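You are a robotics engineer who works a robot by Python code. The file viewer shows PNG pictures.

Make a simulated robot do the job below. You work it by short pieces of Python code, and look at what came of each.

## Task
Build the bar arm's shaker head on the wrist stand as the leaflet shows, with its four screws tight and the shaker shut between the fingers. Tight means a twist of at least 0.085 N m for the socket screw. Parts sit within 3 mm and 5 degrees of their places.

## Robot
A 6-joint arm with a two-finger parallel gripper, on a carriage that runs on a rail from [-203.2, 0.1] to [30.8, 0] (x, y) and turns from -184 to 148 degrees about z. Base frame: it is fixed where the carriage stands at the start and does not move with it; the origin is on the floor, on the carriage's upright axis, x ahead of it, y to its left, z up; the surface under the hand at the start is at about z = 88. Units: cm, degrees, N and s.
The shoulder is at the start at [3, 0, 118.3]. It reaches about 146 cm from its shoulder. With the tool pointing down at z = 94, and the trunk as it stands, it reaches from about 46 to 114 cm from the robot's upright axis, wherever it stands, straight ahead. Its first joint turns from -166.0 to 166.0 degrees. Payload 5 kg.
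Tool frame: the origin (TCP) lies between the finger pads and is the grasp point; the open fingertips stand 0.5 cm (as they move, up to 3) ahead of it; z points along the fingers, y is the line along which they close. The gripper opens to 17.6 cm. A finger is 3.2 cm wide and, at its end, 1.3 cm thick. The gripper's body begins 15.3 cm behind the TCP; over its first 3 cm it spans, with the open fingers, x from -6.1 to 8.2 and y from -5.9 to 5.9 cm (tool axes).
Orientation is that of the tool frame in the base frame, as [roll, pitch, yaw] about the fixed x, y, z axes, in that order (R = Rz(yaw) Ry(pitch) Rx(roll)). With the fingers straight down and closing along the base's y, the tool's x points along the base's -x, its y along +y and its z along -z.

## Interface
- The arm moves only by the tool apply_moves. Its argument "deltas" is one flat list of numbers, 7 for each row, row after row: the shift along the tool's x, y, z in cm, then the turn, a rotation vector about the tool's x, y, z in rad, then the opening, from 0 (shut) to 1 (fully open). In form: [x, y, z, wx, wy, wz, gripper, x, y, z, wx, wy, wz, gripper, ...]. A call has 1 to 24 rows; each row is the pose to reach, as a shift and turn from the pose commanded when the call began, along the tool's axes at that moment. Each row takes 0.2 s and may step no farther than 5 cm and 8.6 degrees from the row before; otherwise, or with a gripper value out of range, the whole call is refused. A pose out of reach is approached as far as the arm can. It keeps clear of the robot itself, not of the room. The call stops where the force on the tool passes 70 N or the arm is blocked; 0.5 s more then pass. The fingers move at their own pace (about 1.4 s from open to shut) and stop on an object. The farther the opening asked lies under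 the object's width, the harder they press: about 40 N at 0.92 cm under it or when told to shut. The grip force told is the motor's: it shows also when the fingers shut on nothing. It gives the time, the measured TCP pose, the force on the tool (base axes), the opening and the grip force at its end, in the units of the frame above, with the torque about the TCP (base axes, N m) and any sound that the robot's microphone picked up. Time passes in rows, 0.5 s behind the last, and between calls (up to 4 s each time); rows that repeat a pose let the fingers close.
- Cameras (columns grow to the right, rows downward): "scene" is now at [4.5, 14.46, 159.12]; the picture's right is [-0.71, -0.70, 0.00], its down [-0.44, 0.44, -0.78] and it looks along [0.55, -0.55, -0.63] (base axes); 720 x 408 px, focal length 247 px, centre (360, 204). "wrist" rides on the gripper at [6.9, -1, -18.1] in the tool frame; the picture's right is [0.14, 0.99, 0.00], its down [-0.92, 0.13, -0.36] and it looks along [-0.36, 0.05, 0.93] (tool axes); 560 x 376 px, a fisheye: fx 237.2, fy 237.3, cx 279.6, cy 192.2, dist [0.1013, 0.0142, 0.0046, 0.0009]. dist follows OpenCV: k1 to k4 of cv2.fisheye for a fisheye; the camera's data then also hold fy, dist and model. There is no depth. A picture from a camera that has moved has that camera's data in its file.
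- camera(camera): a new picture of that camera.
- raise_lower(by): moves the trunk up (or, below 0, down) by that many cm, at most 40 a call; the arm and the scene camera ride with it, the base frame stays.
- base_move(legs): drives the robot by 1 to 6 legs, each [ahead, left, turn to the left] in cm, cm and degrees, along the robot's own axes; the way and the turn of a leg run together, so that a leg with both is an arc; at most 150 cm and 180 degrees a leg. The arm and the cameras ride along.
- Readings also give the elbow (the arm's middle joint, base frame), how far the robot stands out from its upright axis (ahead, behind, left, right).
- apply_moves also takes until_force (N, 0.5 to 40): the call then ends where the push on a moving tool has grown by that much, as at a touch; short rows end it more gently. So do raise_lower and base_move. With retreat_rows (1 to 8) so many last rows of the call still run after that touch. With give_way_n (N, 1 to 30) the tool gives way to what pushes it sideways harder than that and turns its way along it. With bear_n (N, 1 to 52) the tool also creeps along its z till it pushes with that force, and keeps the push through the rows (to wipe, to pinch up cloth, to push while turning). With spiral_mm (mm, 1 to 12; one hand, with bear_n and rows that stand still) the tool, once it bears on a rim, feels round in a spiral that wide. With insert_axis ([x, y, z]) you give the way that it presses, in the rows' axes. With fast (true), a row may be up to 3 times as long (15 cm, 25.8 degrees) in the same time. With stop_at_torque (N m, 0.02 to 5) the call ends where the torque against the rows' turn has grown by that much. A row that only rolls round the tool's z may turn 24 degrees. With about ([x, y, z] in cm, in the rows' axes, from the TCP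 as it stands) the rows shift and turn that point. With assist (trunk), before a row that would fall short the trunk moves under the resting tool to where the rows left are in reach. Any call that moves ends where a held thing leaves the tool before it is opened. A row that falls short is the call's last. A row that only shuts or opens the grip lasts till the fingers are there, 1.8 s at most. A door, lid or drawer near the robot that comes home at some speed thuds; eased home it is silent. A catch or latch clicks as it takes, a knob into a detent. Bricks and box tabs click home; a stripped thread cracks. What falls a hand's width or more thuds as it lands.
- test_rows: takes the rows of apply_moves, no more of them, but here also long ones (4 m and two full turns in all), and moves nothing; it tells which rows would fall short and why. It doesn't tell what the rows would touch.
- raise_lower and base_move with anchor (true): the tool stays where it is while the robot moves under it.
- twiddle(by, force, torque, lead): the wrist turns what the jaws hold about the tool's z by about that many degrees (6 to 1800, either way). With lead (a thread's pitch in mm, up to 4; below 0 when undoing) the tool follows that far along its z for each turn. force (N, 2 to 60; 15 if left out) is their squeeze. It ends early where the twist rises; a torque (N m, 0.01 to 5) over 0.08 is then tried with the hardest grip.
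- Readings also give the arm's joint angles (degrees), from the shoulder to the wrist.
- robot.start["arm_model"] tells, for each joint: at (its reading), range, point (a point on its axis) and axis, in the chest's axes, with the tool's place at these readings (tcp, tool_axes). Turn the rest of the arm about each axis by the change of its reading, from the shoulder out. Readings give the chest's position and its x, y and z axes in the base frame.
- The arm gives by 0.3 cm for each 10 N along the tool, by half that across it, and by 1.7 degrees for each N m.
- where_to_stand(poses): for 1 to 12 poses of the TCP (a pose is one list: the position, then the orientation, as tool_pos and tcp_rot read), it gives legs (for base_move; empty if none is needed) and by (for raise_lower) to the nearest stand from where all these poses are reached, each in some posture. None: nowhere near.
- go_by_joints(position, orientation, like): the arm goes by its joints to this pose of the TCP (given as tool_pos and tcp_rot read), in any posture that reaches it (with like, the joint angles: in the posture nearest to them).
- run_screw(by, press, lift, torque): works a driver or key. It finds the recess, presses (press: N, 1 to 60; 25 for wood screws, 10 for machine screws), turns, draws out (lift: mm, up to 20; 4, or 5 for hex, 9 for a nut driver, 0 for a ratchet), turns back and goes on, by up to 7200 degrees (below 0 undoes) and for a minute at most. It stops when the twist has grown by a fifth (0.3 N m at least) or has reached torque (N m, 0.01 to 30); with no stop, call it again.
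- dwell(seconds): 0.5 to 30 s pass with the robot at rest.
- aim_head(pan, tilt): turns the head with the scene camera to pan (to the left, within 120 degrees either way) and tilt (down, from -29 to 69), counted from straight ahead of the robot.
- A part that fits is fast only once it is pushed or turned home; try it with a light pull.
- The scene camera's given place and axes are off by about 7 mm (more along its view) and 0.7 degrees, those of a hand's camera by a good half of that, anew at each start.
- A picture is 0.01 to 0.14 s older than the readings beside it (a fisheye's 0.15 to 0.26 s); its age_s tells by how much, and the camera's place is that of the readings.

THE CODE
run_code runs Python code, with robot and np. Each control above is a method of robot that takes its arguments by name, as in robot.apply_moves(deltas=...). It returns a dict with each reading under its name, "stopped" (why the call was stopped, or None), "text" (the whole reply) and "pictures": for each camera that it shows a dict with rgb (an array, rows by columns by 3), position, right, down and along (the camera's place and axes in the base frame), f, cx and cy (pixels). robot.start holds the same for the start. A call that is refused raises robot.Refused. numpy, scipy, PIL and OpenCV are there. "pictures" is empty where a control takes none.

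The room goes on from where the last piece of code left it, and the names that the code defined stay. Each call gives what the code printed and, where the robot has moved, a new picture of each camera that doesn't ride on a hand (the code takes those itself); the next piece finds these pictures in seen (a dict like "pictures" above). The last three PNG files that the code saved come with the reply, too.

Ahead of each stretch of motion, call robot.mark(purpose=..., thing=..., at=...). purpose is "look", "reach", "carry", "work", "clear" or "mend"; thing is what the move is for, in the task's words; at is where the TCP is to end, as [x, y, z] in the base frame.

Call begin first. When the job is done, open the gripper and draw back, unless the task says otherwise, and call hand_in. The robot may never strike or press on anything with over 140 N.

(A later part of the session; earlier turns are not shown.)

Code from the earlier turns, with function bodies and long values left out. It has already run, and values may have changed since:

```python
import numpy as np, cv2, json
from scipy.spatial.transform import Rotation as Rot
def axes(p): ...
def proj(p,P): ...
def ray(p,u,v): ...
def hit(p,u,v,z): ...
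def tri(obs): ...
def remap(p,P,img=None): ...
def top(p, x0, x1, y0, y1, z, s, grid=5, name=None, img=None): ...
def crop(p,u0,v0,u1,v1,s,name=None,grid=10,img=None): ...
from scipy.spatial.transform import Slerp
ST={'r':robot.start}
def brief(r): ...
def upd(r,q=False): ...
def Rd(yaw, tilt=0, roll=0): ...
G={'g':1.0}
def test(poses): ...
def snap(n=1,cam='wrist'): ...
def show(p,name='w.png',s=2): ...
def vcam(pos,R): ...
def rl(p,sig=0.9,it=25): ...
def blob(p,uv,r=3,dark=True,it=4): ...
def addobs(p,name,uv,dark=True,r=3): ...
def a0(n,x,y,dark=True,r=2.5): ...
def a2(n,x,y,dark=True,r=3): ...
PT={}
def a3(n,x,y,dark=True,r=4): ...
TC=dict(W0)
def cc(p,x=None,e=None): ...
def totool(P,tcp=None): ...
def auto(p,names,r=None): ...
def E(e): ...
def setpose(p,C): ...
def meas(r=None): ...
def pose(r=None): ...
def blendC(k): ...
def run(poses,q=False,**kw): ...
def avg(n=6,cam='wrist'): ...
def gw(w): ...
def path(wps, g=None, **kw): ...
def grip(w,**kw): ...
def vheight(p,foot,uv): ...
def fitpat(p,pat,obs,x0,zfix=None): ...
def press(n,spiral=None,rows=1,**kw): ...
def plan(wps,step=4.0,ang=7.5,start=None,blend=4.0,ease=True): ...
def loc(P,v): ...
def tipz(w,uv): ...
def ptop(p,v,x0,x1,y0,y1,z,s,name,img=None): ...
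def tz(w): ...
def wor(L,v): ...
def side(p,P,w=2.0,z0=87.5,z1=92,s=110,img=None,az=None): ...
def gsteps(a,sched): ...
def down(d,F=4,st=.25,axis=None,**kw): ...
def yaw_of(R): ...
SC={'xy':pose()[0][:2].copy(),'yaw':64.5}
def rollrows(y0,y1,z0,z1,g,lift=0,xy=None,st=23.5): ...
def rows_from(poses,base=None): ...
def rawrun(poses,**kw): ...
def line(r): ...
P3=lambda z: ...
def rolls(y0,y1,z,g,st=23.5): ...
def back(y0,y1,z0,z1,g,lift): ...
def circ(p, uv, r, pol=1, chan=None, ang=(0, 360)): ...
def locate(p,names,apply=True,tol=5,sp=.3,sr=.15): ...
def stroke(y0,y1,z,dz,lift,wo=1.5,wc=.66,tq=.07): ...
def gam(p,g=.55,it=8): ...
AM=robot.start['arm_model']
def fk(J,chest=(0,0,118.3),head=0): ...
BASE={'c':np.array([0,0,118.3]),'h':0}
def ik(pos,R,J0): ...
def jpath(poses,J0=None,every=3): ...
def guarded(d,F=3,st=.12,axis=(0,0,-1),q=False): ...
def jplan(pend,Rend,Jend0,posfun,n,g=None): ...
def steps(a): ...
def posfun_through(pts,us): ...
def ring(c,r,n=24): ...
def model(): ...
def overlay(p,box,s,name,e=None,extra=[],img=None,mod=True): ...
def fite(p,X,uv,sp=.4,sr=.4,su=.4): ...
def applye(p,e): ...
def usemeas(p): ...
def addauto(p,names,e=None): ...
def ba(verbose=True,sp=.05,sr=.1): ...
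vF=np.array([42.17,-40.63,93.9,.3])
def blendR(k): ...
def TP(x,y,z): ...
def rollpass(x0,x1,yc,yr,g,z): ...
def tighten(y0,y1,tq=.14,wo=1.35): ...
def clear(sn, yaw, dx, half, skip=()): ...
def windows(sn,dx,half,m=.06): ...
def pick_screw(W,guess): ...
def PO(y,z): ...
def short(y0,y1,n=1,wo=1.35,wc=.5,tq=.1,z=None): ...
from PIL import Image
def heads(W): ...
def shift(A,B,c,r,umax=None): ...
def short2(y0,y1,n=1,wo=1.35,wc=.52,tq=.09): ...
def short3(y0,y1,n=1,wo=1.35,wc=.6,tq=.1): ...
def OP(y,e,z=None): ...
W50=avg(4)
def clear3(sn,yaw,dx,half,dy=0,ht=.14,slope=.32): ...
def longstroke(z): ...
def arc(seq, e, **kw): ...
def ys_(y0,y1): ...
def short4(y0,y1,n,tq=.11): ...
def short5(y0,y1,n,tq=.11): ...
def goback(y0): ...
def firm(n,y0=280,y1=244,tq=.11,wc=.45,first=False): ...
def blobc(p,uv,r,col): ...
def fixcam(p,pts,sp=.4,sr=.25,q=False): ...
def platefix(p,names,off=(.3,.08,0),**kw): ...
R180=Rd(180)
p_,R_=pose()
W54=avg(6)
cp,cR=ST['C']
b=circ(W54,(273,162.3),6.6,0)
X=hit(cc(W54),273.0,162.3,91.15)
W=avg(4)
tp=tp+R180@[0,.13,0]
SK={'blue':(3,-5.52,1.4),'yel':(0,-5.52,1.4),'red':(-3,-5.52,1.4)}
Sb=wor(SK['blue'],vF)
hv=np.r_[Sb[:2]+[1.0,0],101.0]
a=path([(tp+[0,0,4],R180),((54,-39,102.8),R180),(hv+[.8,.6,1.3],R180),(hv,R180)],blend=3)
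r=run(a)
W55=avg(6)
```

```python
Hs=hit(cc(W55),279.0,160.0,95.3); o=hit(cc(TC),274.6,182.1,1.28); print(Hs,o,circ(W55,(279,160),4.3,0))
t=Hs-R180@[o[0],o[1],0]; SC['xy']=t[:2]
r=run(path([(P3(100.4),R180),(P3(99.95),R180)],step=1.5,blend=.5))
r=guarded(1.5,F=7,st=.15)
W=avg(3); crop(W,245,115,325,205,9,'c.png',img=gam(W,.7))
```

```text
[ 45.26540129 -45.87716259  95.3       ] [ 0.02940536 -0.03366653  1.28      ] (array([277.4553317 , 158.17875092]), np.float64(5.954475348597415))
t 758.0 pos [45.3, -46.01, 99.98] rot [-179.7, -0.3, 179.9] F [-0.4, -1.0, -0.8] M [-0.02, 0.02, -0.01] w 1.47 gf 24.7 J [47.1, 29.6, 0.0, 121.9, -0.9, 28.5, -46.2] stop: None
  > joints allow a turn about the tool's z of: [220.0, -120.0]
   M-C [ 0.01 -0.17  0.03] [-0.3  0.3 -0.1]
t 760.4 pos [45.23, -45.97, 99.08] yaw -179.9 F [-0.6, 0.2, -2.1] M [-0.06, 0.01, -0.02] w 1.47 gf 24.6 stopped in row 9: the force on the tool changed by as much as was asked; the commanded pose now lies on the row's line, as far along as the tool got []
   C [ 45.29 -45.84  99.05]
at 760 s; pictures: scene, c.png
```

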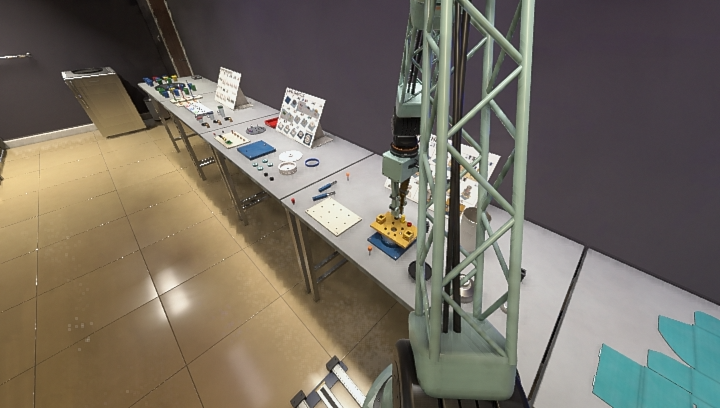

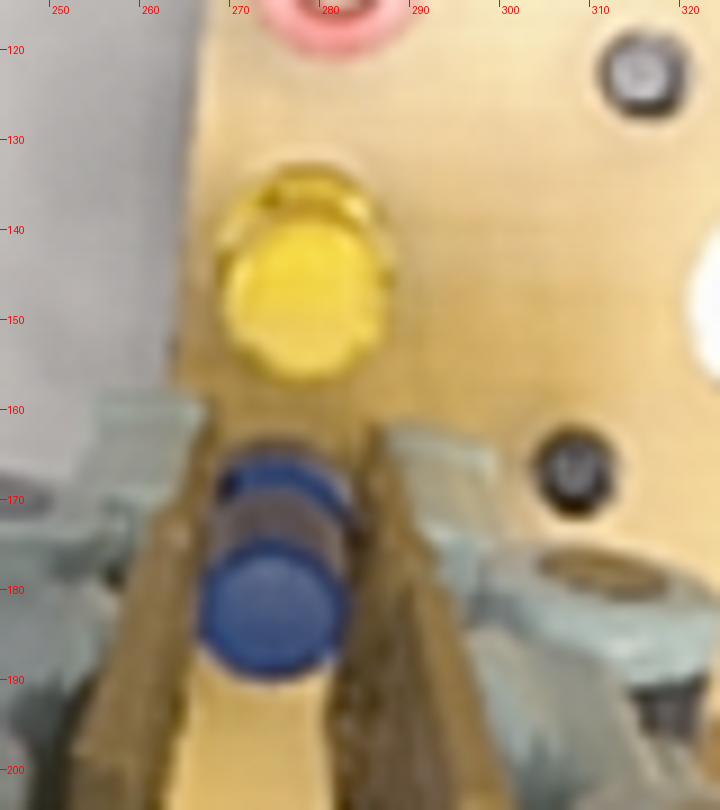

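```python
def home(n=18,rows=5,pull=.3):
    p_,R_=pose(); g_=G['g']; m0=meas()[0]
    r=rawrun([(p_,R_,g_)]*rows,bear_n=n); line(r)
    z=p_[2]+r['tool_pos'][2]-m0[2]; F=r['ft_force'][2]
    ST['C']=(np.r_[p_[:2],z-.03*F-.1],R_)
    r=rawrun([(np.r_[p_[:2],z+pull*.3],R_,g_),(np.r_[p_[:2],z+pull],R_,g_),(np.r_[p_[:2],z+pull],R_,g_)]); line(r); return r
robot.mark(purpose="work",thing="blue plug",at=[45.2,-46.0,98.7])
r=home()
```

```text
t 761.8 pos [45.18, -46.03, 98.42] yaw 179.7 F [-4.9, -0.9, 18.3] M [-0.03, 0.08, 0.01] w 1.47 gf 24.6  ['mean force: [-4.31, -1.72, 11.42]', 'heard: snap']
t 762.4 pos [45.19, -46.03, 98.44] yaw 179.9 F [-3.2, -1.9, -6.0] M [-0.14, 0.12, -0.01] w 1.47 gf 24.3  []
at 762 s; pictures: scene
```

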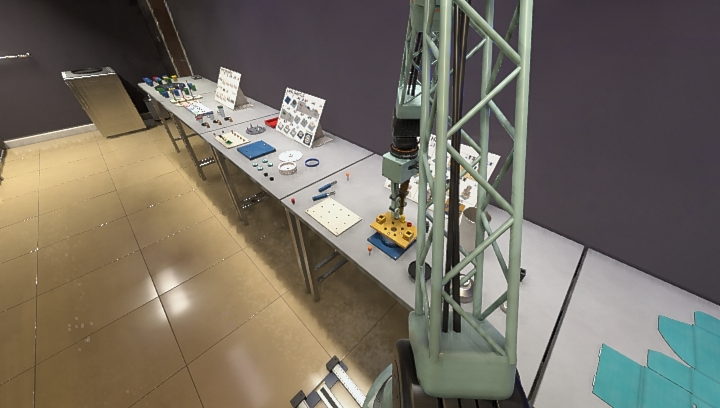

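```python
Xr=hit(cc(W50),165.8,189.0,91.15); print(Xr,hit(cc(W54),252.3,307.3,91.15))
robot.mark(purpose="clear",thing="blue plug",at=[45.5,-46,102])
p_,R_=pose(); r=rawrun([(p_,R_,gw(2.8))])
robot.mark(purpose="reach",thing="red plug",at=[Xr[0],Xr[1],92.5])
a=path([(p_+[0,0,3.5],R180),((62,-37,102),R180),(np.r_[Xr[:2]+[.3,-.3],98.5],R180),(np.r_[Xr[:2]+[.6,0],96.0],R180)],blend=3)
r=run(a)
W56=avg(6); Image.fromarray(W56['rgb']).resize((1120,752),Image.BICUBIC).save('w.png')
crop(W56,245,135,305,205,10,'c.png',img=gam(W56))
```

```text
[ 87.8216453  -26.51776853  91.15      ] [ 87.63335613 -26.22489754  91.15      ]
t 767.5 pos [88.47, -26.64, 95.97] rot [-179.8, -0.1, 179.8] F [-0.6, 1.4, -1.1] M [-0.01, -0.02, -0.02] w 2.74 gf 0.0 J [17.2, 48.8, 0.0, 83.8, -0.3, 47.5, -16.9] stop: None
  > joints allow a turn about the tool's z of: [190.0, -150.0]
   M-C [ 0.05 -0.12 -0.03] [-0.2  0.1 -0.2]
at 767 s; pictures: scene, w.png, c.png
```

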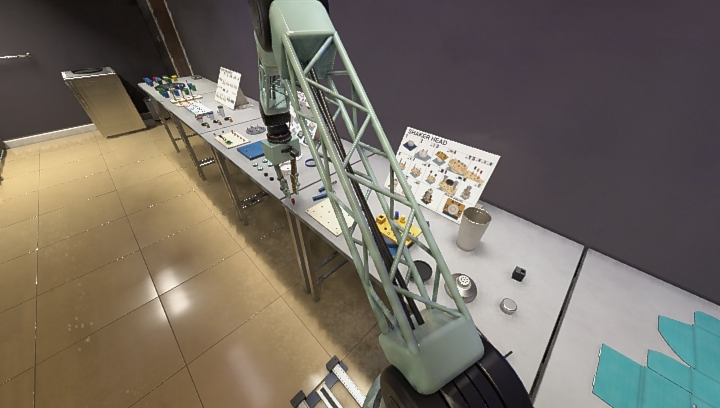

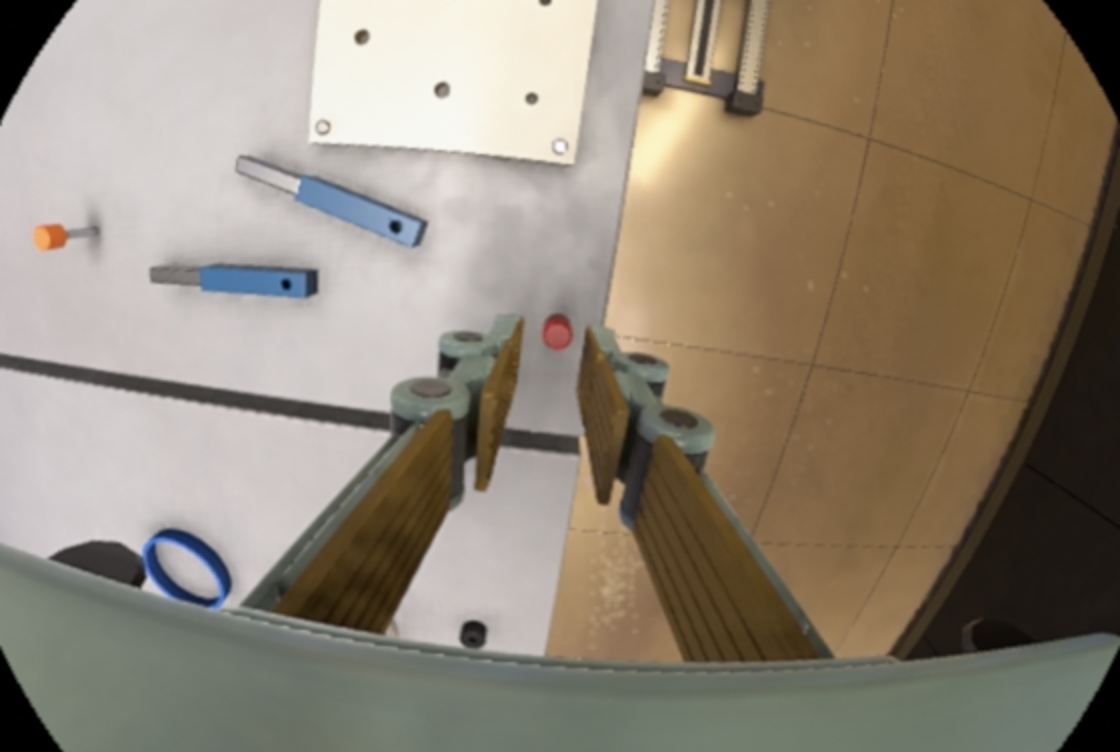

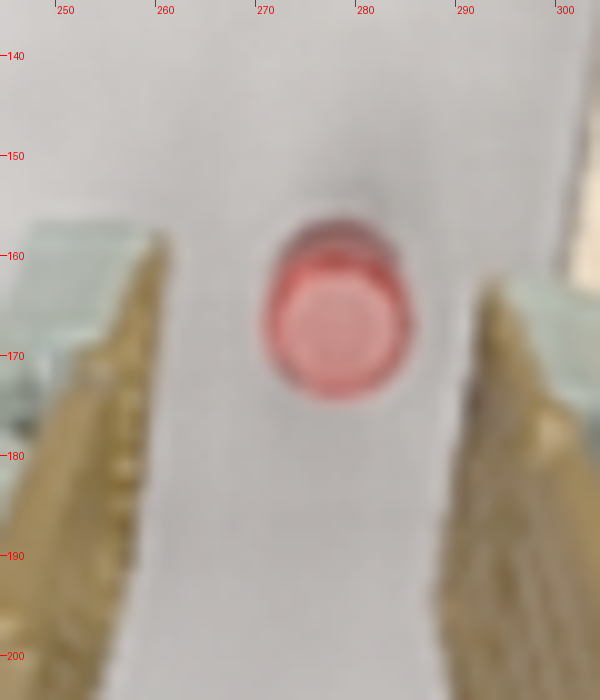

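```python
X=hit(cc(W56),278.2,167.4,91.15); print(X)
tp=np.r_[X[:2],92.5]+R180@[0,.1,0]
r=run(path([(tp+[0,0,1.8],R180),(tp,R180)],step=2.5,blend=1))
W=avg(4); b=blobc(W,(275,180),14,(1,-.5,-.5)); print(b)
dy=(b[0]-274.7)/11.5; a=[]
if abs(dy)>.07: tp=tp+R180@[0,dy,0]; a=[(tp,R180,gw(2.2))]
r=rawrun(a+[(tp,R180,gw(.75))]); line(r)
Sr=wor(SK['red'],vF)
robot.mark(purpose="carry",thing="red plug",at=[39.2,-46.15,98.6])
hv=np.r_[Sr[:2]+[.6,.15],101.2]
a=path([(tp+[0,0,4],R180),((52,-40,104),R180),(hv+[1,.3,2.3],R180),(hv,R180)],blend=3)
r=run(a)
W57=avg(6); Image.fromarray(np.hstack([np.array(crop(w,245,135,315,235,8,None,img=gam(w,.7))) for w in (W,W57)])).save('c.png')
```

```text
[ 88.04297169 -26.27141268  91.15      ]
t 768.6 pos [88.02, -26.33, 92.58] rot [-179.9, -0.1, 179.7] F [0.9, 0.5, 0.6] M [0.02, 0.0, -0.02] w 2.74 gf 0.0 J [17.1, 50.4, 0.0, 85.2, -0.3, 44.5, -16.8] stop: None
  > joints allow a turn about the tool's z of: [190.0, -150.0]
   M-C [-0.02 -0.16  0.08] [-0.1  0.1 -0.3]
[273.92639531 178.35073745]
t 769.3 pos [88.02, -26.32, 92.59] yaw 179.8 F [-0.1, -0.1, -0.5] M [0.0, -0.01, 0.0] w 1.47 gf 24.5  ['mean force: [-0.23, -0.27, 0.43]']
t 773.2 pos [39.79, -46.17, 101.39] rot [-179.9, -0.1, 179.8] F [-0.2, 1.0, -0.3] M [0.01, -0.01, 0.02] w 1.47 gf 24.2 J [51.3, 26.8, 0.0, 125.6, -0.5, 27.6, -50.8] stop: None
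  > joints allow a turn about the tool's z of: [220.0, -120.0]
   M-C [-0.01 -0.15  0.19] [-0.1  0.1 -0.2]
at 773 s; pictures: scene, c.png
```

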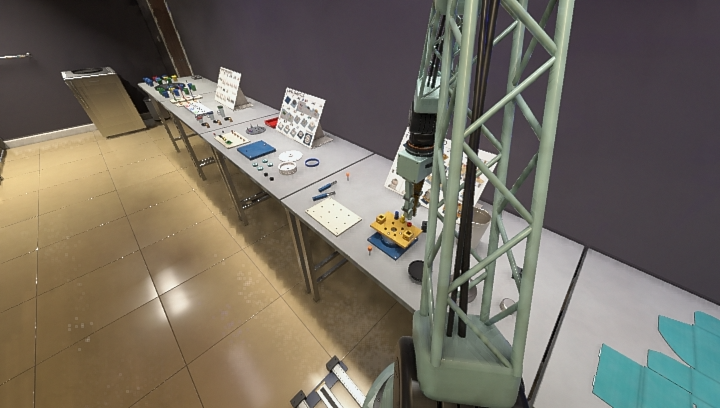

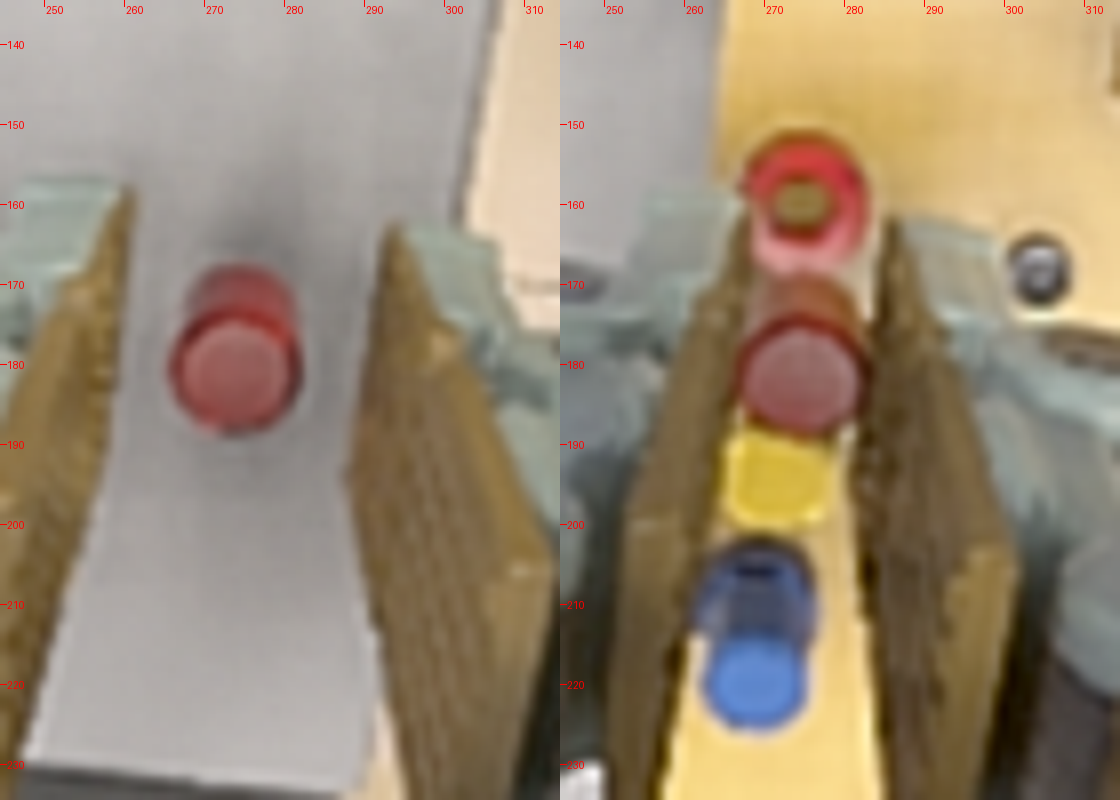

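```python
Hs=hit(cc(W57),274.6,160.5,95.17); o=hit(cc(TC),274.5,181.4,1.42); print(Hs,o)
t=Hs-R180@[o[0],o[1],0]; SC['xy']=t[:2]
r=run(path([(P3(100.4),R180),(P3(99.9),R180)],step=1.5,blend=.5))
r=guarded(1.5,F=7,st=.15)
if r['tool_pos'][2]<99.45:
    robot.mark(purpose="work",thing="red plug",at=[39.2,-46.15,98.6]); r=home()
W=avg(3); crop(W,245,135,315,245,8,'c.png',img=gam(W,.7))
```

```text
[ 39.05989369 -46.19055851  95.17      ] [ 0.04325224 -0.04559679  1.42      ]
t 774.1 pos [39.21, -46.23, 100.14] rot [-179.8, -0.1, 179.8] F [0.2, 0.2, 0.3] M [-0.02, 0.01, 0.02] w 1.47 gf 24.2 J [51.8, 27.6, 0.0, 126.6, -0.6, 25.8, -51.2] stop: None
  > joints allow a turn about the tool's z of: [220.0, -120.0]
   M-C [ 0.11 -0.09  0.24] [-0.2  0.1 -0.2]
t 776.4 pos [39.16, -46.35, 99.11] yaw 179.8 F [-0.8, 0.2, -1.6] M [0.21, 0.05, 0.01] w 1.47 gf 24.6 stopped in row 9: the force on the tool changed by as much as was asked; the commanded pose now lies on the row's line, as far along as the tool got []
   C [ 39.1  -46.14  98.87]
t 777.6 pos [39.09, -46.15, 98.6] yaw 179.8 F [2.2, 3.6, 16.9] M [0.12, -0.05, 0.01] w 1.47 gf 24.7  ['mean force: [0.44, 3.25, 10.91]', 'heard: snap']
t 778.4 pos [39.09, -46.14, 98.65] yaw 179.9 F [3.7, 1.6, -7.3] M [0.16, -0.21, 0.02] w 1.47 gf 24.2  []
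at 778 s; pictures: scene, c.png
```

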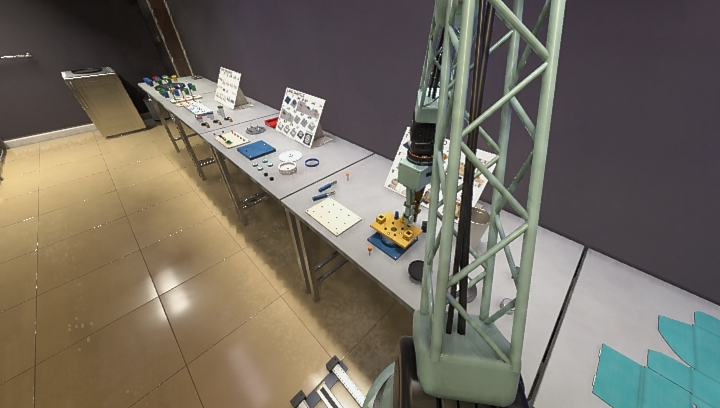

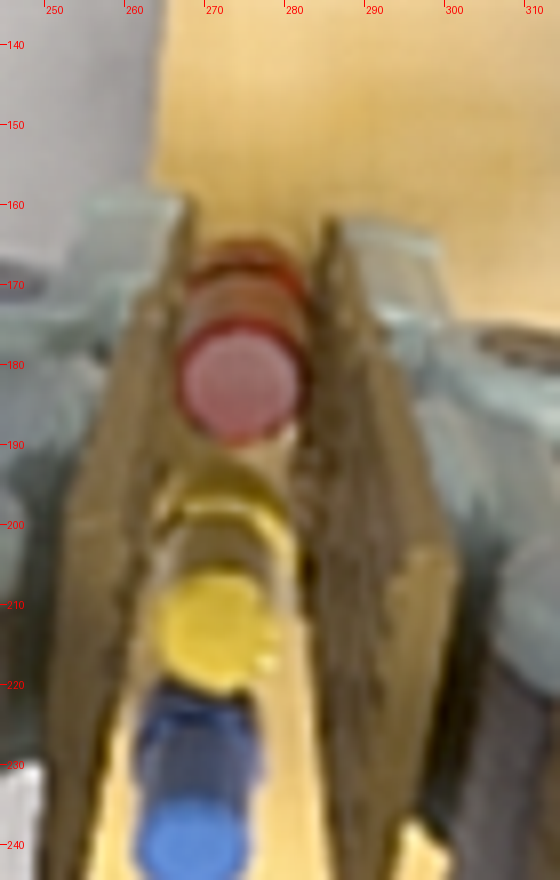

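```python
a=top(cc(W56),78,92,-59,-32,89.6,36,grid=1,img=gam(W56,.8))
b=top(cc(W50),78,92,-59,-32,89.6,36,grid=1,img=gam(W50,.8))
Image.fromarray(np.hstack([np.array(a),np.array(b)])).save('c.png')
crop(W56,10,70,220,160,6,'c2.png',img=gam(W56,.8))
print(W56['tcp'][0],W50['tcp'][0])
```

```text
[ 88.4216453  -26.51776853  96.        ] [ 77.03051688 -29.31240203  94.56314919]
at 778 s; pictures: c.png, c2.png
```

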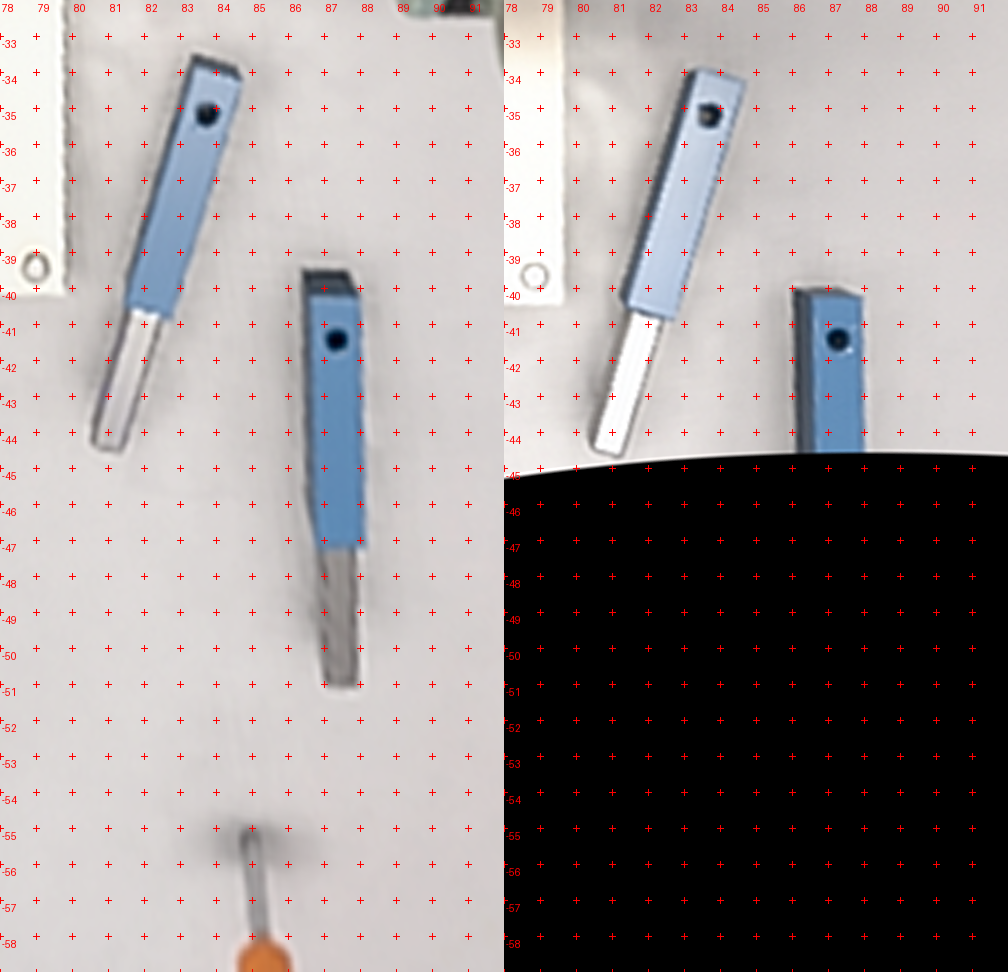

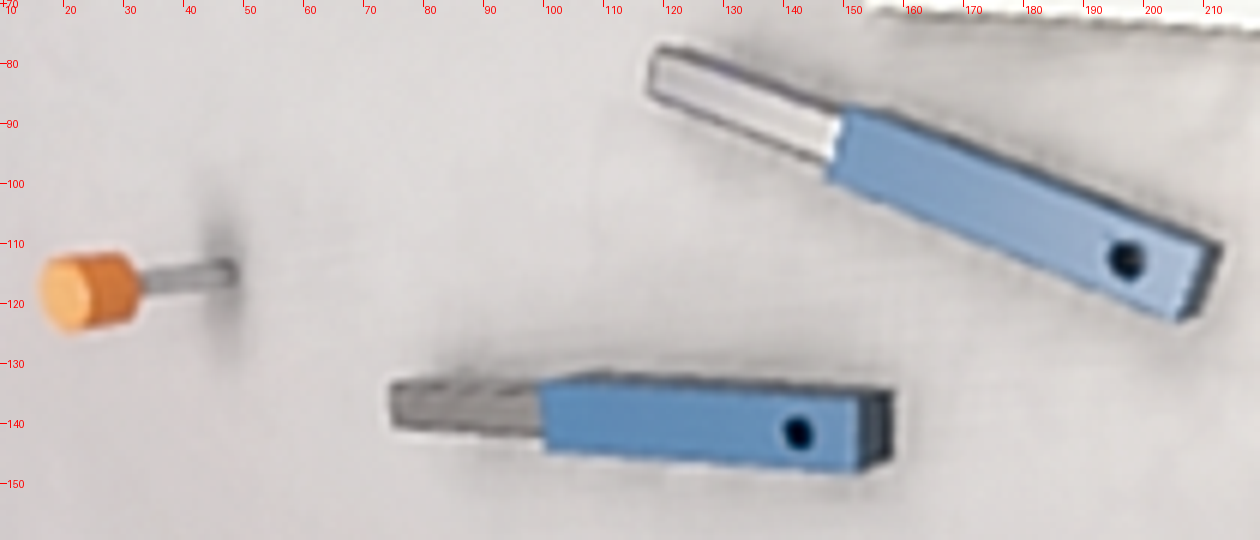

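```python
def azv(a): return np.array([np.cos(np.radians(a)),np.sin(np.radians(a)),0])
ZT=88.12
def barpick(E,az,s0=5.3,h=.3):
    R=Rd(az,-45); c=np.r_[E[:2],ZT+h]+azv(az)*s0; return c-R@[1.6,0,2.89],R
EA=np.array([84.02,-33.9]); EB=np.array([87.25,-40.0])
pA,RA=barpick(EA,254.2); print(pA)
endT=RA.T@(np.r_[EA,ZT+.7]-pA); print('bar end in tool',endT,'dir',RA.T@azv(254.2))
Rpl=Rd(270.3,45)
def barplace(sg,dz=0): return wor([sg*6.2,0,dz],vF)-Rpl@endT
print(barplace(-1),barplace(1), Rpl@(RA.T@azv(254.2)))
p_,R_=pose()
a=path([(p_+[0,0,3.8],R180),((60,-42,106),Rd(215,-20)),(pA+[-2,0,8],Rd(252,-43)),(pA+[0,0,3.2],RA)],blend=3); J=jpath(a)
b=path([(pA+[0,0,8],Rd(256,-35)),((55,-37,110),Rd(266,15)),(barplace(-1,8),Rpl),(barplace(-1,0),Rpl)],start=(pA,RA)); J=jpath(b,J[-1]); print(np.round(J[::2]))
```

```text
[ 82.32854943 -39.87745959  91.59490945]
bar end in tool [-2.43050865  0.          6.35482323] dir [ 0.70710678  0.         -0.70710678]
[ 35.95555566 -37.88759157 100.11216775] [ 48.35538569 -37.82266561 100.11216775] [-0.  0.  1.]
rows 17 min [  41.   26.    0.   73.    0.   26. -136.] max [ 52.  60.   0. 126.  42.  75. -52.] step [ 1.  5.  0.  7.  7.  6. 11.] end [  41.   60.    0.   73.   42.   75. -136.]
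rows 19 min [  23.   17.    0.   73. -121.   29. -136.] max [ 40.  60.   0. 156.  40.  73.  11.] step [ 2.  5.  0.  7. 20.  7. 20.] end [  24.   32.    0.  156. -121.   49.   11.]
[[  40.   60.    0.   73.   40.   73. -136.]
 [  38.   51.    0.   79.   31.   67. -131.]
 [  36.   42.    0.   92.   21.   55. -129.]
 [  33.   33.    0.  105.    7.   44. -120.]
 [  30.   25.    0.  117.  -14.   35. -104.]
 [  27.   19.    0.  129.  -44.   29.  -76.]
 [  25.   17.    0.  142.  -83.   31.  -37.]
 [  23.   22.    0.  154. -110.   44.   -5.]
 [  24.   31.    0.  156. -120.   48.    9.]
 [  24.   32.    0.  156. -121.   49.   11.]]
at 778 s; pictures: none, as the robot has not moved
```

```python
print(AM['range'])
allp=a+[(pA,RA,G['g'])]+b
r=test(allp)
Rpin=Rd(270.3,60)
for sg in(-1,1):
    tp_=wor([sg*6.2,2.2,1.5],vF)-Rpin@[0,0,2.89]
    print(np.round(ik(tp_,Rpin,J[-1])),np.round(ik(tp_+[0,5,0],Rpin,J[-1])))
```

```text
[[-164.0, 164.0], [-84.0, 118.0], [0.0, 0.0], [2.0, 147.0], [-164.0, 164.0], [-115.0, 115.0], [-172.0, 172.0]]
would fall short: row 21, 22, 23, 24 (row 21: joint 3 at its end (1 is at the shoulder); short by 1.2 cm and 2.0 degrees; no clear posture reaches the last pose from here; it does with the tool turned by [0.0, 11.0, -11.0] degrees about the base axes; with assist the robot looks for a place from which the rows are in reach)
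[  12.   50.    0.  159. -116.   70.   30.] [   4.   50.    0.  160. -110.   66.   34.]
[   9.   46.    0.  145. -105.   62.   11.] [  3.  46.   0. 145. -99.  61.  12.]
at 778 s; pictures: scene
```

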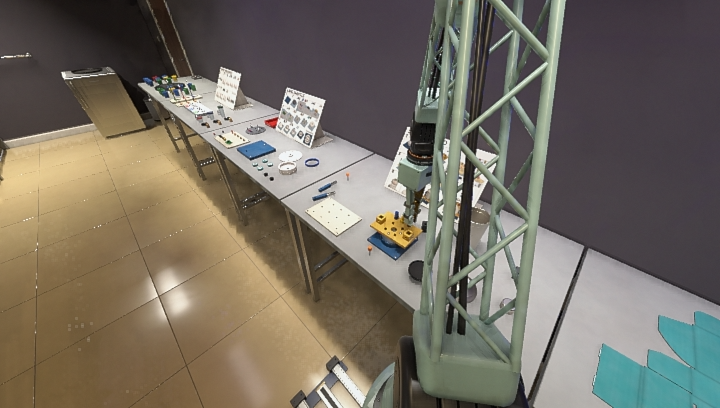

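```python
print(BASE)
pB,RB=barpick(EB,271.6); c0=np.array(BASE['c'],float)
def pinpose(sg,tilt=60,back=0): R=Rd(270.3,tilt); return wor([sg*6.2,2.2+back,1.5],vF)-R@[0,0,2.89],R
Rq=Rd(270,-30)
tg={'pickA':(pA,RA,[41,60,0,73,42,75,-136]),'pickB':(pB,RB,[41,60,0,73,42,75,-136]),'pin2':(np.array([84.9,-55,92])-Rq@[0,0,2.5],Rq,[41,60,0,73,42,75,-136]),
 'pin1':(np.array([43,-30.5,92])-Rq@[0,0,2.5],Rq,[51,40,0,110,42,45,-160]),
 'bar-':(barplace(-1),Rpl,J[-1]),'bar- up':(barplace(-1,6),Rpl,J[-1]),'bar+':(barplace(1),Rpl,J[-1]),'pin-':(*pinpose(-1),J[-1]),'pin-b':(*pinpose(-1,60,5),J[-1]),'pin+':(*pinpose(1),J[-1])}
for bx in (-12,-16,-20,-24):
    BASE['c']=c0+[bx,0,0]; print('base',bx)
    for n,(p_,R_,J0) in tg.items():
        Jx=ik(p_,R_,J0); print('  ',n,None if Jx is None else np.round(Jx))
BASE['c']=tuple(c0)
```

```text
{'c': array([  0. ,   0. , 118.3]), 'h': 0}
base -12
   pickA [  36.   71.    0.   50.   42.   81. -126.]
   pickB None
   pin2 None
   pin1 [  43.   42.    0.  113.   28.   50. -156.]
   bar- [  18.   33.    0.  143. -104.   44.   -6.]
   bar- up [ 18.  26.   0. 142. -95.  42. -18.]
   bar+ [ 14.  36.   0. 128. -89.  43. -22.]
   pin- [   9.   46.    0.  145. -105.   62.   12.]
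   pin-b [  3.  46.   0. 146. -99.  61.  13.]
   pin+ [  7.  46.   0. 130. -95.  60.  -5.]
base -16
   pickA [  35.   75.    0.   39.   42.   86. -120.]
   pickB None
   pin2 None
   pin1 [  41.   43.    0.  109.   29.   52. -153.]
   bar- [ 16.  34.   0. 138. -99.  43. -11.]
   bar- up [ 16.  28.   0. 137. -91.  43. -22.]
   bar+ [ 13.  38.   0. 123. -84.  44. -27.]
   pin- [   8.   45.    0.  140. -102.   61.    6.]
   pin-b [  3.  45.   0. 141. -96.  60.   7.]
   pin+ [  7.  47.   0. 125. -92.  59.  -9.]
base -20
   pickA [  34.   84.    0.   18.   42.   94. -111.]
   pickB None
   pin2 None
   pin1 [  39.   45.    0.  104.   29.   54. -151.]
   bar- [ 15.  35.   0. 133. -94.  43. -16.]
   bar- up [ 15.  29.   0. 132. -86.  43. -27.]
   bar+ [ 12.  40.   0. 118. -80.  45. -32.]
   pin- [  8.  46.   0. 135. -99.  60.   1.]
   pin-b [  2.  45.   0. 136. -93.  60.   2.]
   pin+ [  6.  48.   0. 120. -89.  59. -14.]
base -24
   pickA None
   pickB None
   pin2 None
   pin1 [  37.   47.    0.  100.   29.   56. -148.]
   bar- [ 14.  36.   0. 129. -89.  43. -21.]
   bar- up [ 14.  31.   0. 128. -82.  44. -31.]
   bar+ [ 12.  41.   0. 113. -76.  46. -36.]
   pin- [  7.  46.   0. 130. -95.  60.  -4.]
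   pin-b [  2.  46.   0. 131. -91.  60.  -4.]
   pin+ [  6.  49.   0. 115. -87.  60. -19.]
at 778 s; pictures: none, as the robot has not moved
```

```python
BASE['c']=c0
Rpl=Rd(90.3,45)
print(barplace(-1),barplace(1), Rpl@(RA.T@azv(254.2)))
def carry_bar(p0,R0,sg,dz=4.2):
    Rm=lambda u: Slerp([0,1],Rot.from_matrix([R0,Rpl@Rot.from_euler('z',-180,degrees=True).as_matrix()]))(u).as_matrix()@Rot.from_euler('z',180*u,degrees=True).as_matrix()
    pe=barplace(sg,dz)
    return path([(p0+[0,0,4],R0),(p0+[-4,0,10],Rm(.15)),((p0+pe)/2+[0,0,10],Rm(.5)),(pe+[3,0,4],Rm(.9)),(pe,Rpl)],start=(p0,R0),blend=3)
J=jpath(a)
b=carry_bar(pA,RA,-1); J2=jpath(b,J[-1]); print(np.round(J2[::3]))
# lowest point of the bar along the way
dT=RA.T@azv(254.2)
print([ (round((x+R@endT)[0]),round(min((x+R@endT)[2],(x+R@(endT+11*dT))[2])-.9,1)) for x,R,_ in b])
r=test(a+[(pA,RA,G['g'])]+b+[(barplace(-1),Rpl,G['g'])])
```

```text
[ 35.98461431 -43.43733439 100.11216775] [ 48.38444434 -43.37240843 100.11216775] [ 0. -0.  1.]
rows 17 min [  41.   26.    0.   73.    0.   26. -136.] max [ 52.  60.   0. 126.  42.  75. -52.] step [ 1.  5.  0.  7.  7.  6. 11.] end [  41.   60.    0.   73.   42.   75. -136.]
rows 27 min [  41.   38.    0.   73.   19.   74. -137.] max [ 64.  61.   0. 107.  42.  80.  14.] step [1. 2. 0. 2. 1. 2. 7.] end [ 64.  40.   0. 107.  19.  76.  14.]
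[[  41.   61.    0.   73.   42.   74. -137.]
 [  42.   56.    0.   76.   40.   77. -118.]
 [  44.   51.    0.   81.   38.   78.  -98.]
 [  47.   47.    0.   87.   35.   78.  -79.]
 [  51.   44.    0.   92.   32.   80.  -60.]
 [  54.   41.    0.   97.   28.   79.  -41.]
 [  58.   40.    0.  101.   25.   79.  -22.]
 [  62.   38.    0.  104.   21.   79.   -3.]
 [  64.   40.    0.  107.   19.   76.   13.]]
[(84, np.float64(89.9)), (84, np.float64(92.7)), (83, np.float64(94.4)), (82, np.float64(96.1)), (81, np.float64(97.5)), (79, np.float64(98.4)), (76, np.float64(99.0)), (74, np.float64(99.6)), (72, np.float64(100.2)), (70, np.float64(100.8)), (67, np.float64(101.3)), (65, np.float64(101.9)), (63, np.float64(102.4)), (60, np.float64(102.4)), (58, np.float64(102.2)), (56, np.float64(102.0)), (53, np.float64(101.8)), (51, np.float64(101.7)), (48, np.float64(101.5)), (46, np.float64(101.4)), (43, np.float64(101.3)), (41, np.float64(101.2)), (39, np.float64(100.2)), (37, np.float64(98.5)), (36, np.float64(97.5)), (36, np.float64(97.2)), (36, np.float64(97.2))]
every row is in reach
at 778 s; pictures: scene
```

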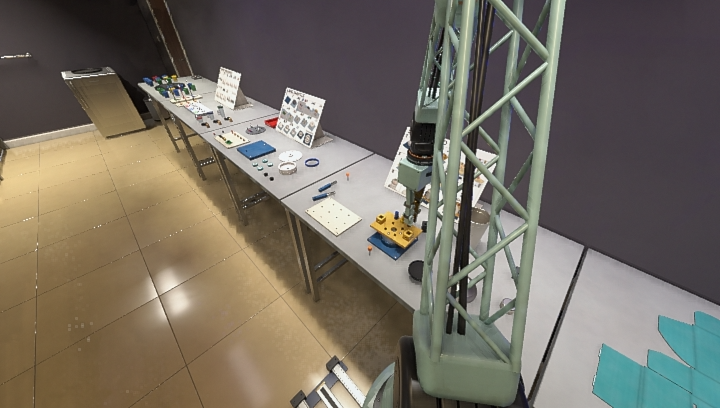

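```python
robot.mark(purpose="clear",thing="red plug",at=[39.2,-46,102.5])
p_,R_=pose(); r=rawrun([(p_,R_,gw(2.6))])
robot.mark(purpose="reach",thing="finger",at=[float(v) for v in pA])
a=path([(p_+[0,0,4],R180),((60,-41,106),Rd(215,-20)),(pA+[-2,0,8],Rd(252,-43)),(pA+[0,0,2.6],RA)],blend=3)
a=gsteps(a,[(6,2.15)])
r=run(a)
W58=avg(6); Image.fromarray(W58['rgb']).resize((1120,752),Image.BICUBIC).save('w.png')
def barlines(E,az,z0=ZT,R=None):
    u=azv(az); v=azv(az+90); E=np.r_[E[:2],z0]; Z=np.array([0,0,1.]); L=[]
    for h in (0,1.4): L.append([E+v*.7+Z*h,E+v*.7+u*7+Z*h,E-v*.7+u*7+Z*h,E-v*.7+Z*h,E+v*.7+Z*h])
    L.append([E+v*.47+u*7+Z*1.17,E+v*.47+u*11+Z*1.17,E-v*.47+u*11+Z*1.17,E-v*.47+u*7+Z*1.17]); return L
overlay(W58,np.array([225,70,335,215]),7,'c.png',extra=barlines(EA,254.2),img=gam(W58,.8),mod=False)
```

```text
t 783.2 pos [82.4, -39.95, 94.58] rot [179.8, 44.7, -105.8] F [-0.3, -0.3, -0.1] M [-0.02, -0.01, 0.01] w 2.14 gf 0.0 J [40.6, 60.2, 0.0, 72.4, 41.4, 74.8, -136.0] stop: None
  > joints allow a turn about the tool's z of: [300.0, -30.0]
   M-C [ 0.07 -0.07  0.39] [-0.25  0.22  0.14]
at 783 s; pictures: scene, w.png, c.png
```

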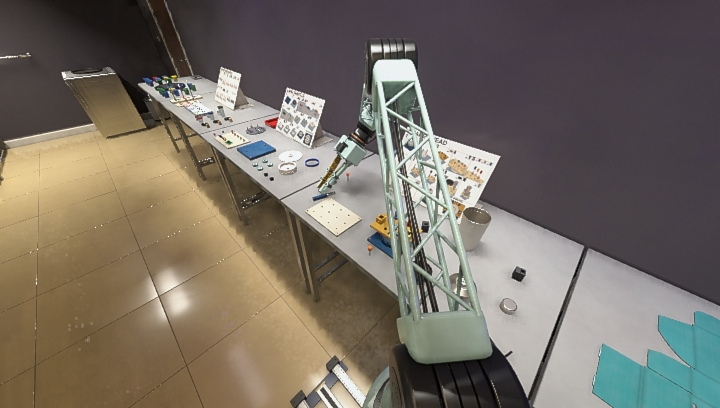

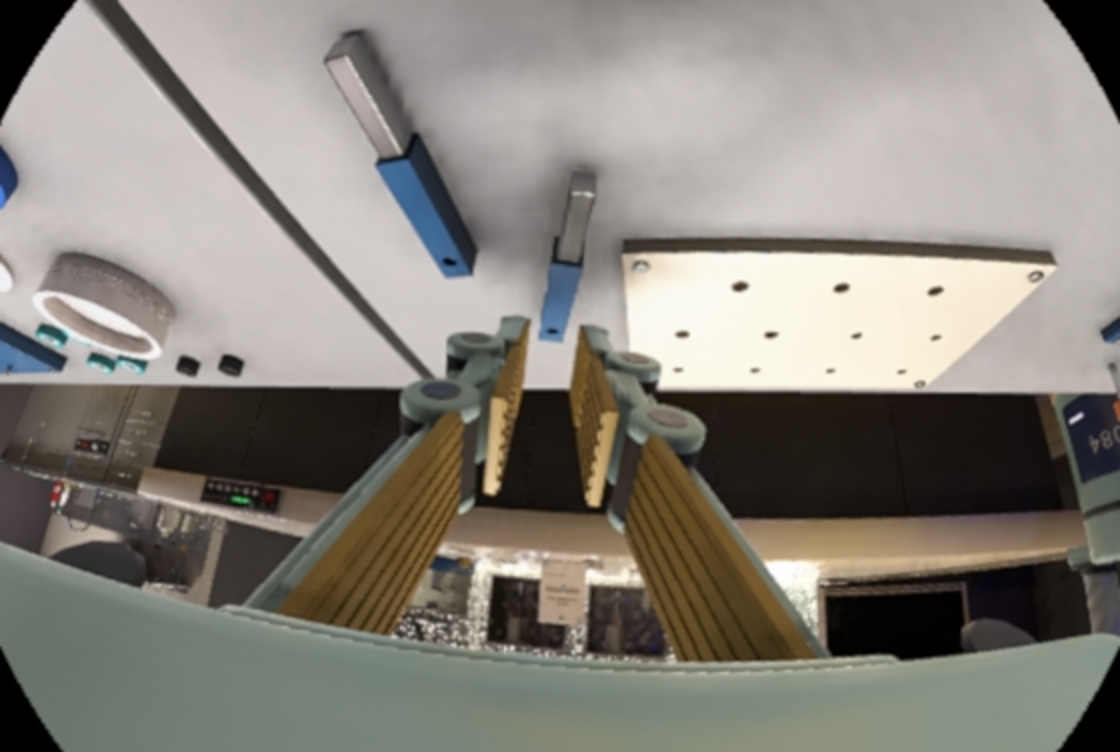

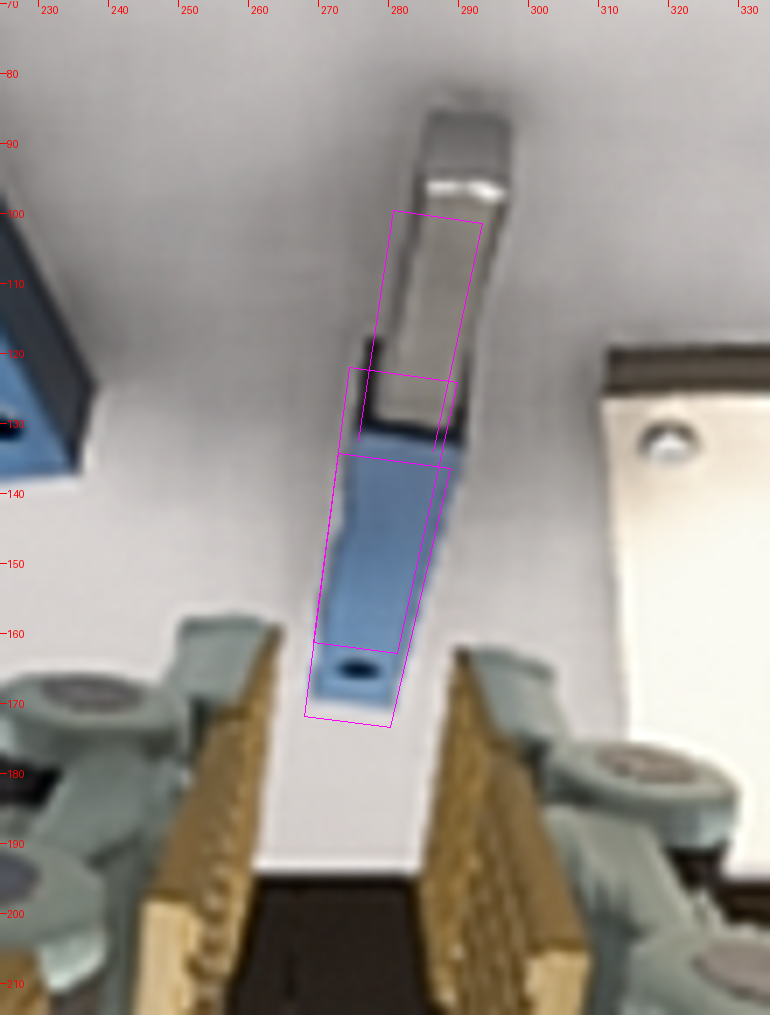

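```python
cp,cR=ST['C']; ST['C']=(cp+[.05,-.05,.35],cR); setpose(W58,pose())
q=cc(W58); pts=[]
for n,uv in [('h5',(370,143)),('h4',(420.5,144)),('h3',(467.5,145)),('h2',(428,167.5)),('h1',(468,168.7))]:
    b=blob(W58,uv,4.5 if n in('h5','h4','h3') else 3); pts.append((PT[n],b)); print(n,b,proj(q,PT[n]))
q58=fixcam(W58,pts,sp=.25,sr=.2)
e_=W58['e']; cp,cR=ST['C']; ST['C']=(cp+e_[:3],Rot.from_rotvec(np.radians(e_[3:])).as_matrix()@cR); setpose(W58,pose()); W58['e']=None; print(pose()[0],meas()[0])
q=cc(W58)
for uv,z in [((268.6,169),89.52),((280.5,170.5),89.52),((275,131),89.52),((290.6,133),89.52),((283.6,96),89.3),((296.6,97.7),89.3),((275.3,165.2),89.52)]:
    print(uv,np.round(hit(q,*uv,z),2))
overlay(W58,np.array([155,10,335,185]),6,'c.png',extra=barlines(EA,254.2)+barlines(EB,271.6),img=gam(W58,.8),mod=False)
```

```text
h5 [369.56602378 142.88491851] [369.12266399 142.83639795]
h4 [420.32564567 143.56016639] [420.15429918 143.66987412]
h3 [467.24892099 145.09230163] [467.54573612 145.30615   ]
h2 [427.94241922 167.49968184] [427.88101084 167.59005379]
h1 [467.41689724 168.39757831] [467.80654475 168.605472  ]
fix [ 0.07 -0.1   0.07 -0.02  0.09  0.04] res [-0.  -0.1 -0.1  0.1  0.1  0.1 -0.1 -0.1  0.2 -0. ]
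[ 82.45295123 -40.02780257  94.61394471] [ 82.4  -39.95  94.58]
(268.6, 169) [ 84.8  -34.18  89.52]
(280.5, 170.5) [ 83.48 -33.81  89.52]
(275, 131) [ 82.78 -40.9   89.52]
(290.6, 133) [ 81.44 -40.55  89.52]
(283.6, 96) [ 81.42 -44.73  89.3 ]
(296.6, 97.7) [ 80.48 -44.48  89.3 ]
(275.3, 165.2) [ 83.86 -35.01  89.52]
at 783 s; pictures: c.png
```

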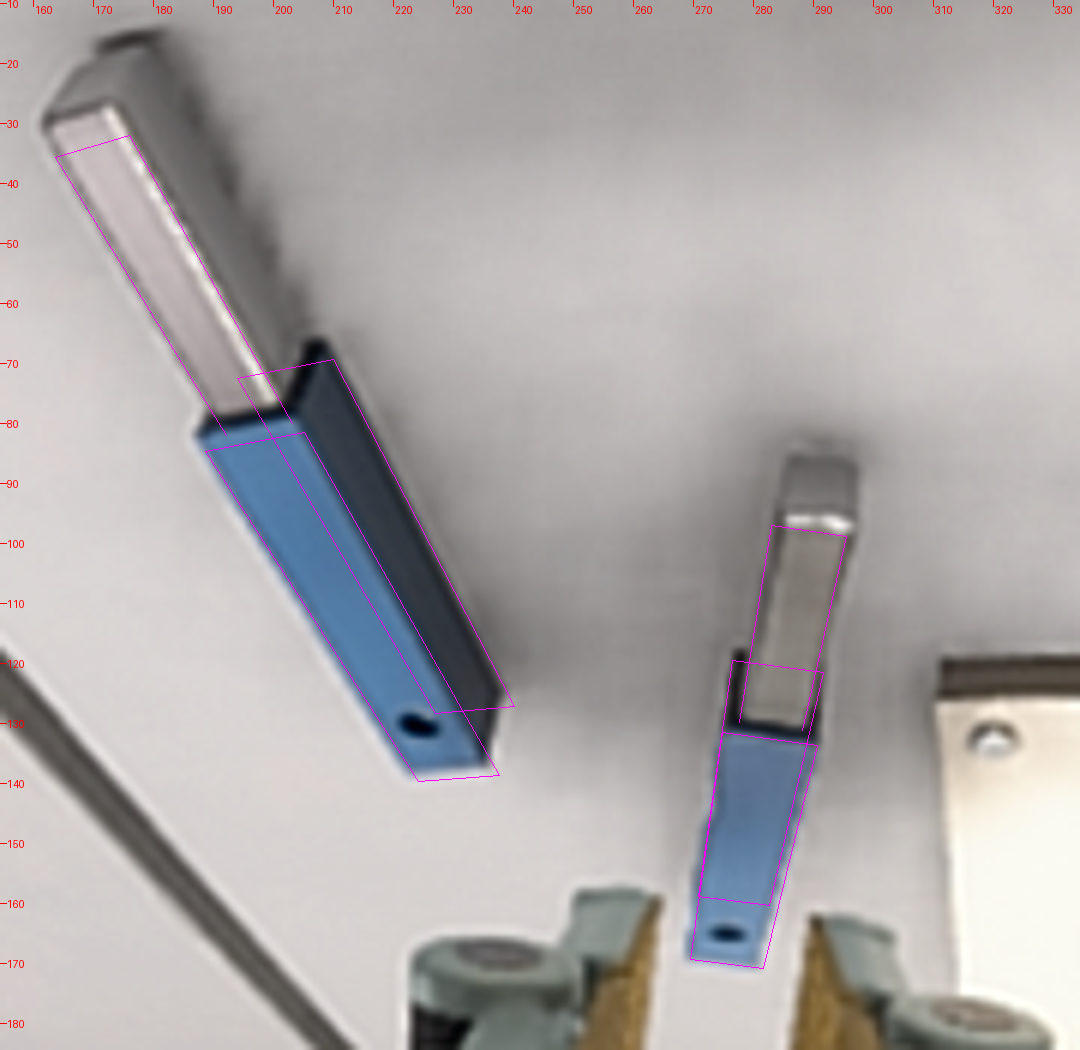

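```python
EA=np.array([84.14,-34.0]); azA=253.3; pA,RA=barpick(EA,azA)
r=run(path([(pA+[0,0,1.6],RA),(pA,RA)],step=1.2,blend=.6),until_force=6)
W=avg(4); overlay(W,np.array([225,90,335,215]),7,'c.png',extra=barlines(EA,azA),img=gam(W,.8),mod=False)
```

```text
t 785.0 pos [82.29, -39.88, 91.45] rot [179.8, 44.8, -107.0] F [0.7, 0.0, 0.8] M [0.02, 0.02, 0.02] w 2.14 gf 0.0 J [40.7, 61.7, 0.0, 73.4, 42.4, 72.6, -137.3] stop: None
  > joints allow a turn about the tool's z of: [310.0, -30.0]
   M-C [-0.06  0.07 -0.14] [-0.15  0.19 -0.16]
at 785 s; pictures: scene, c.png
```

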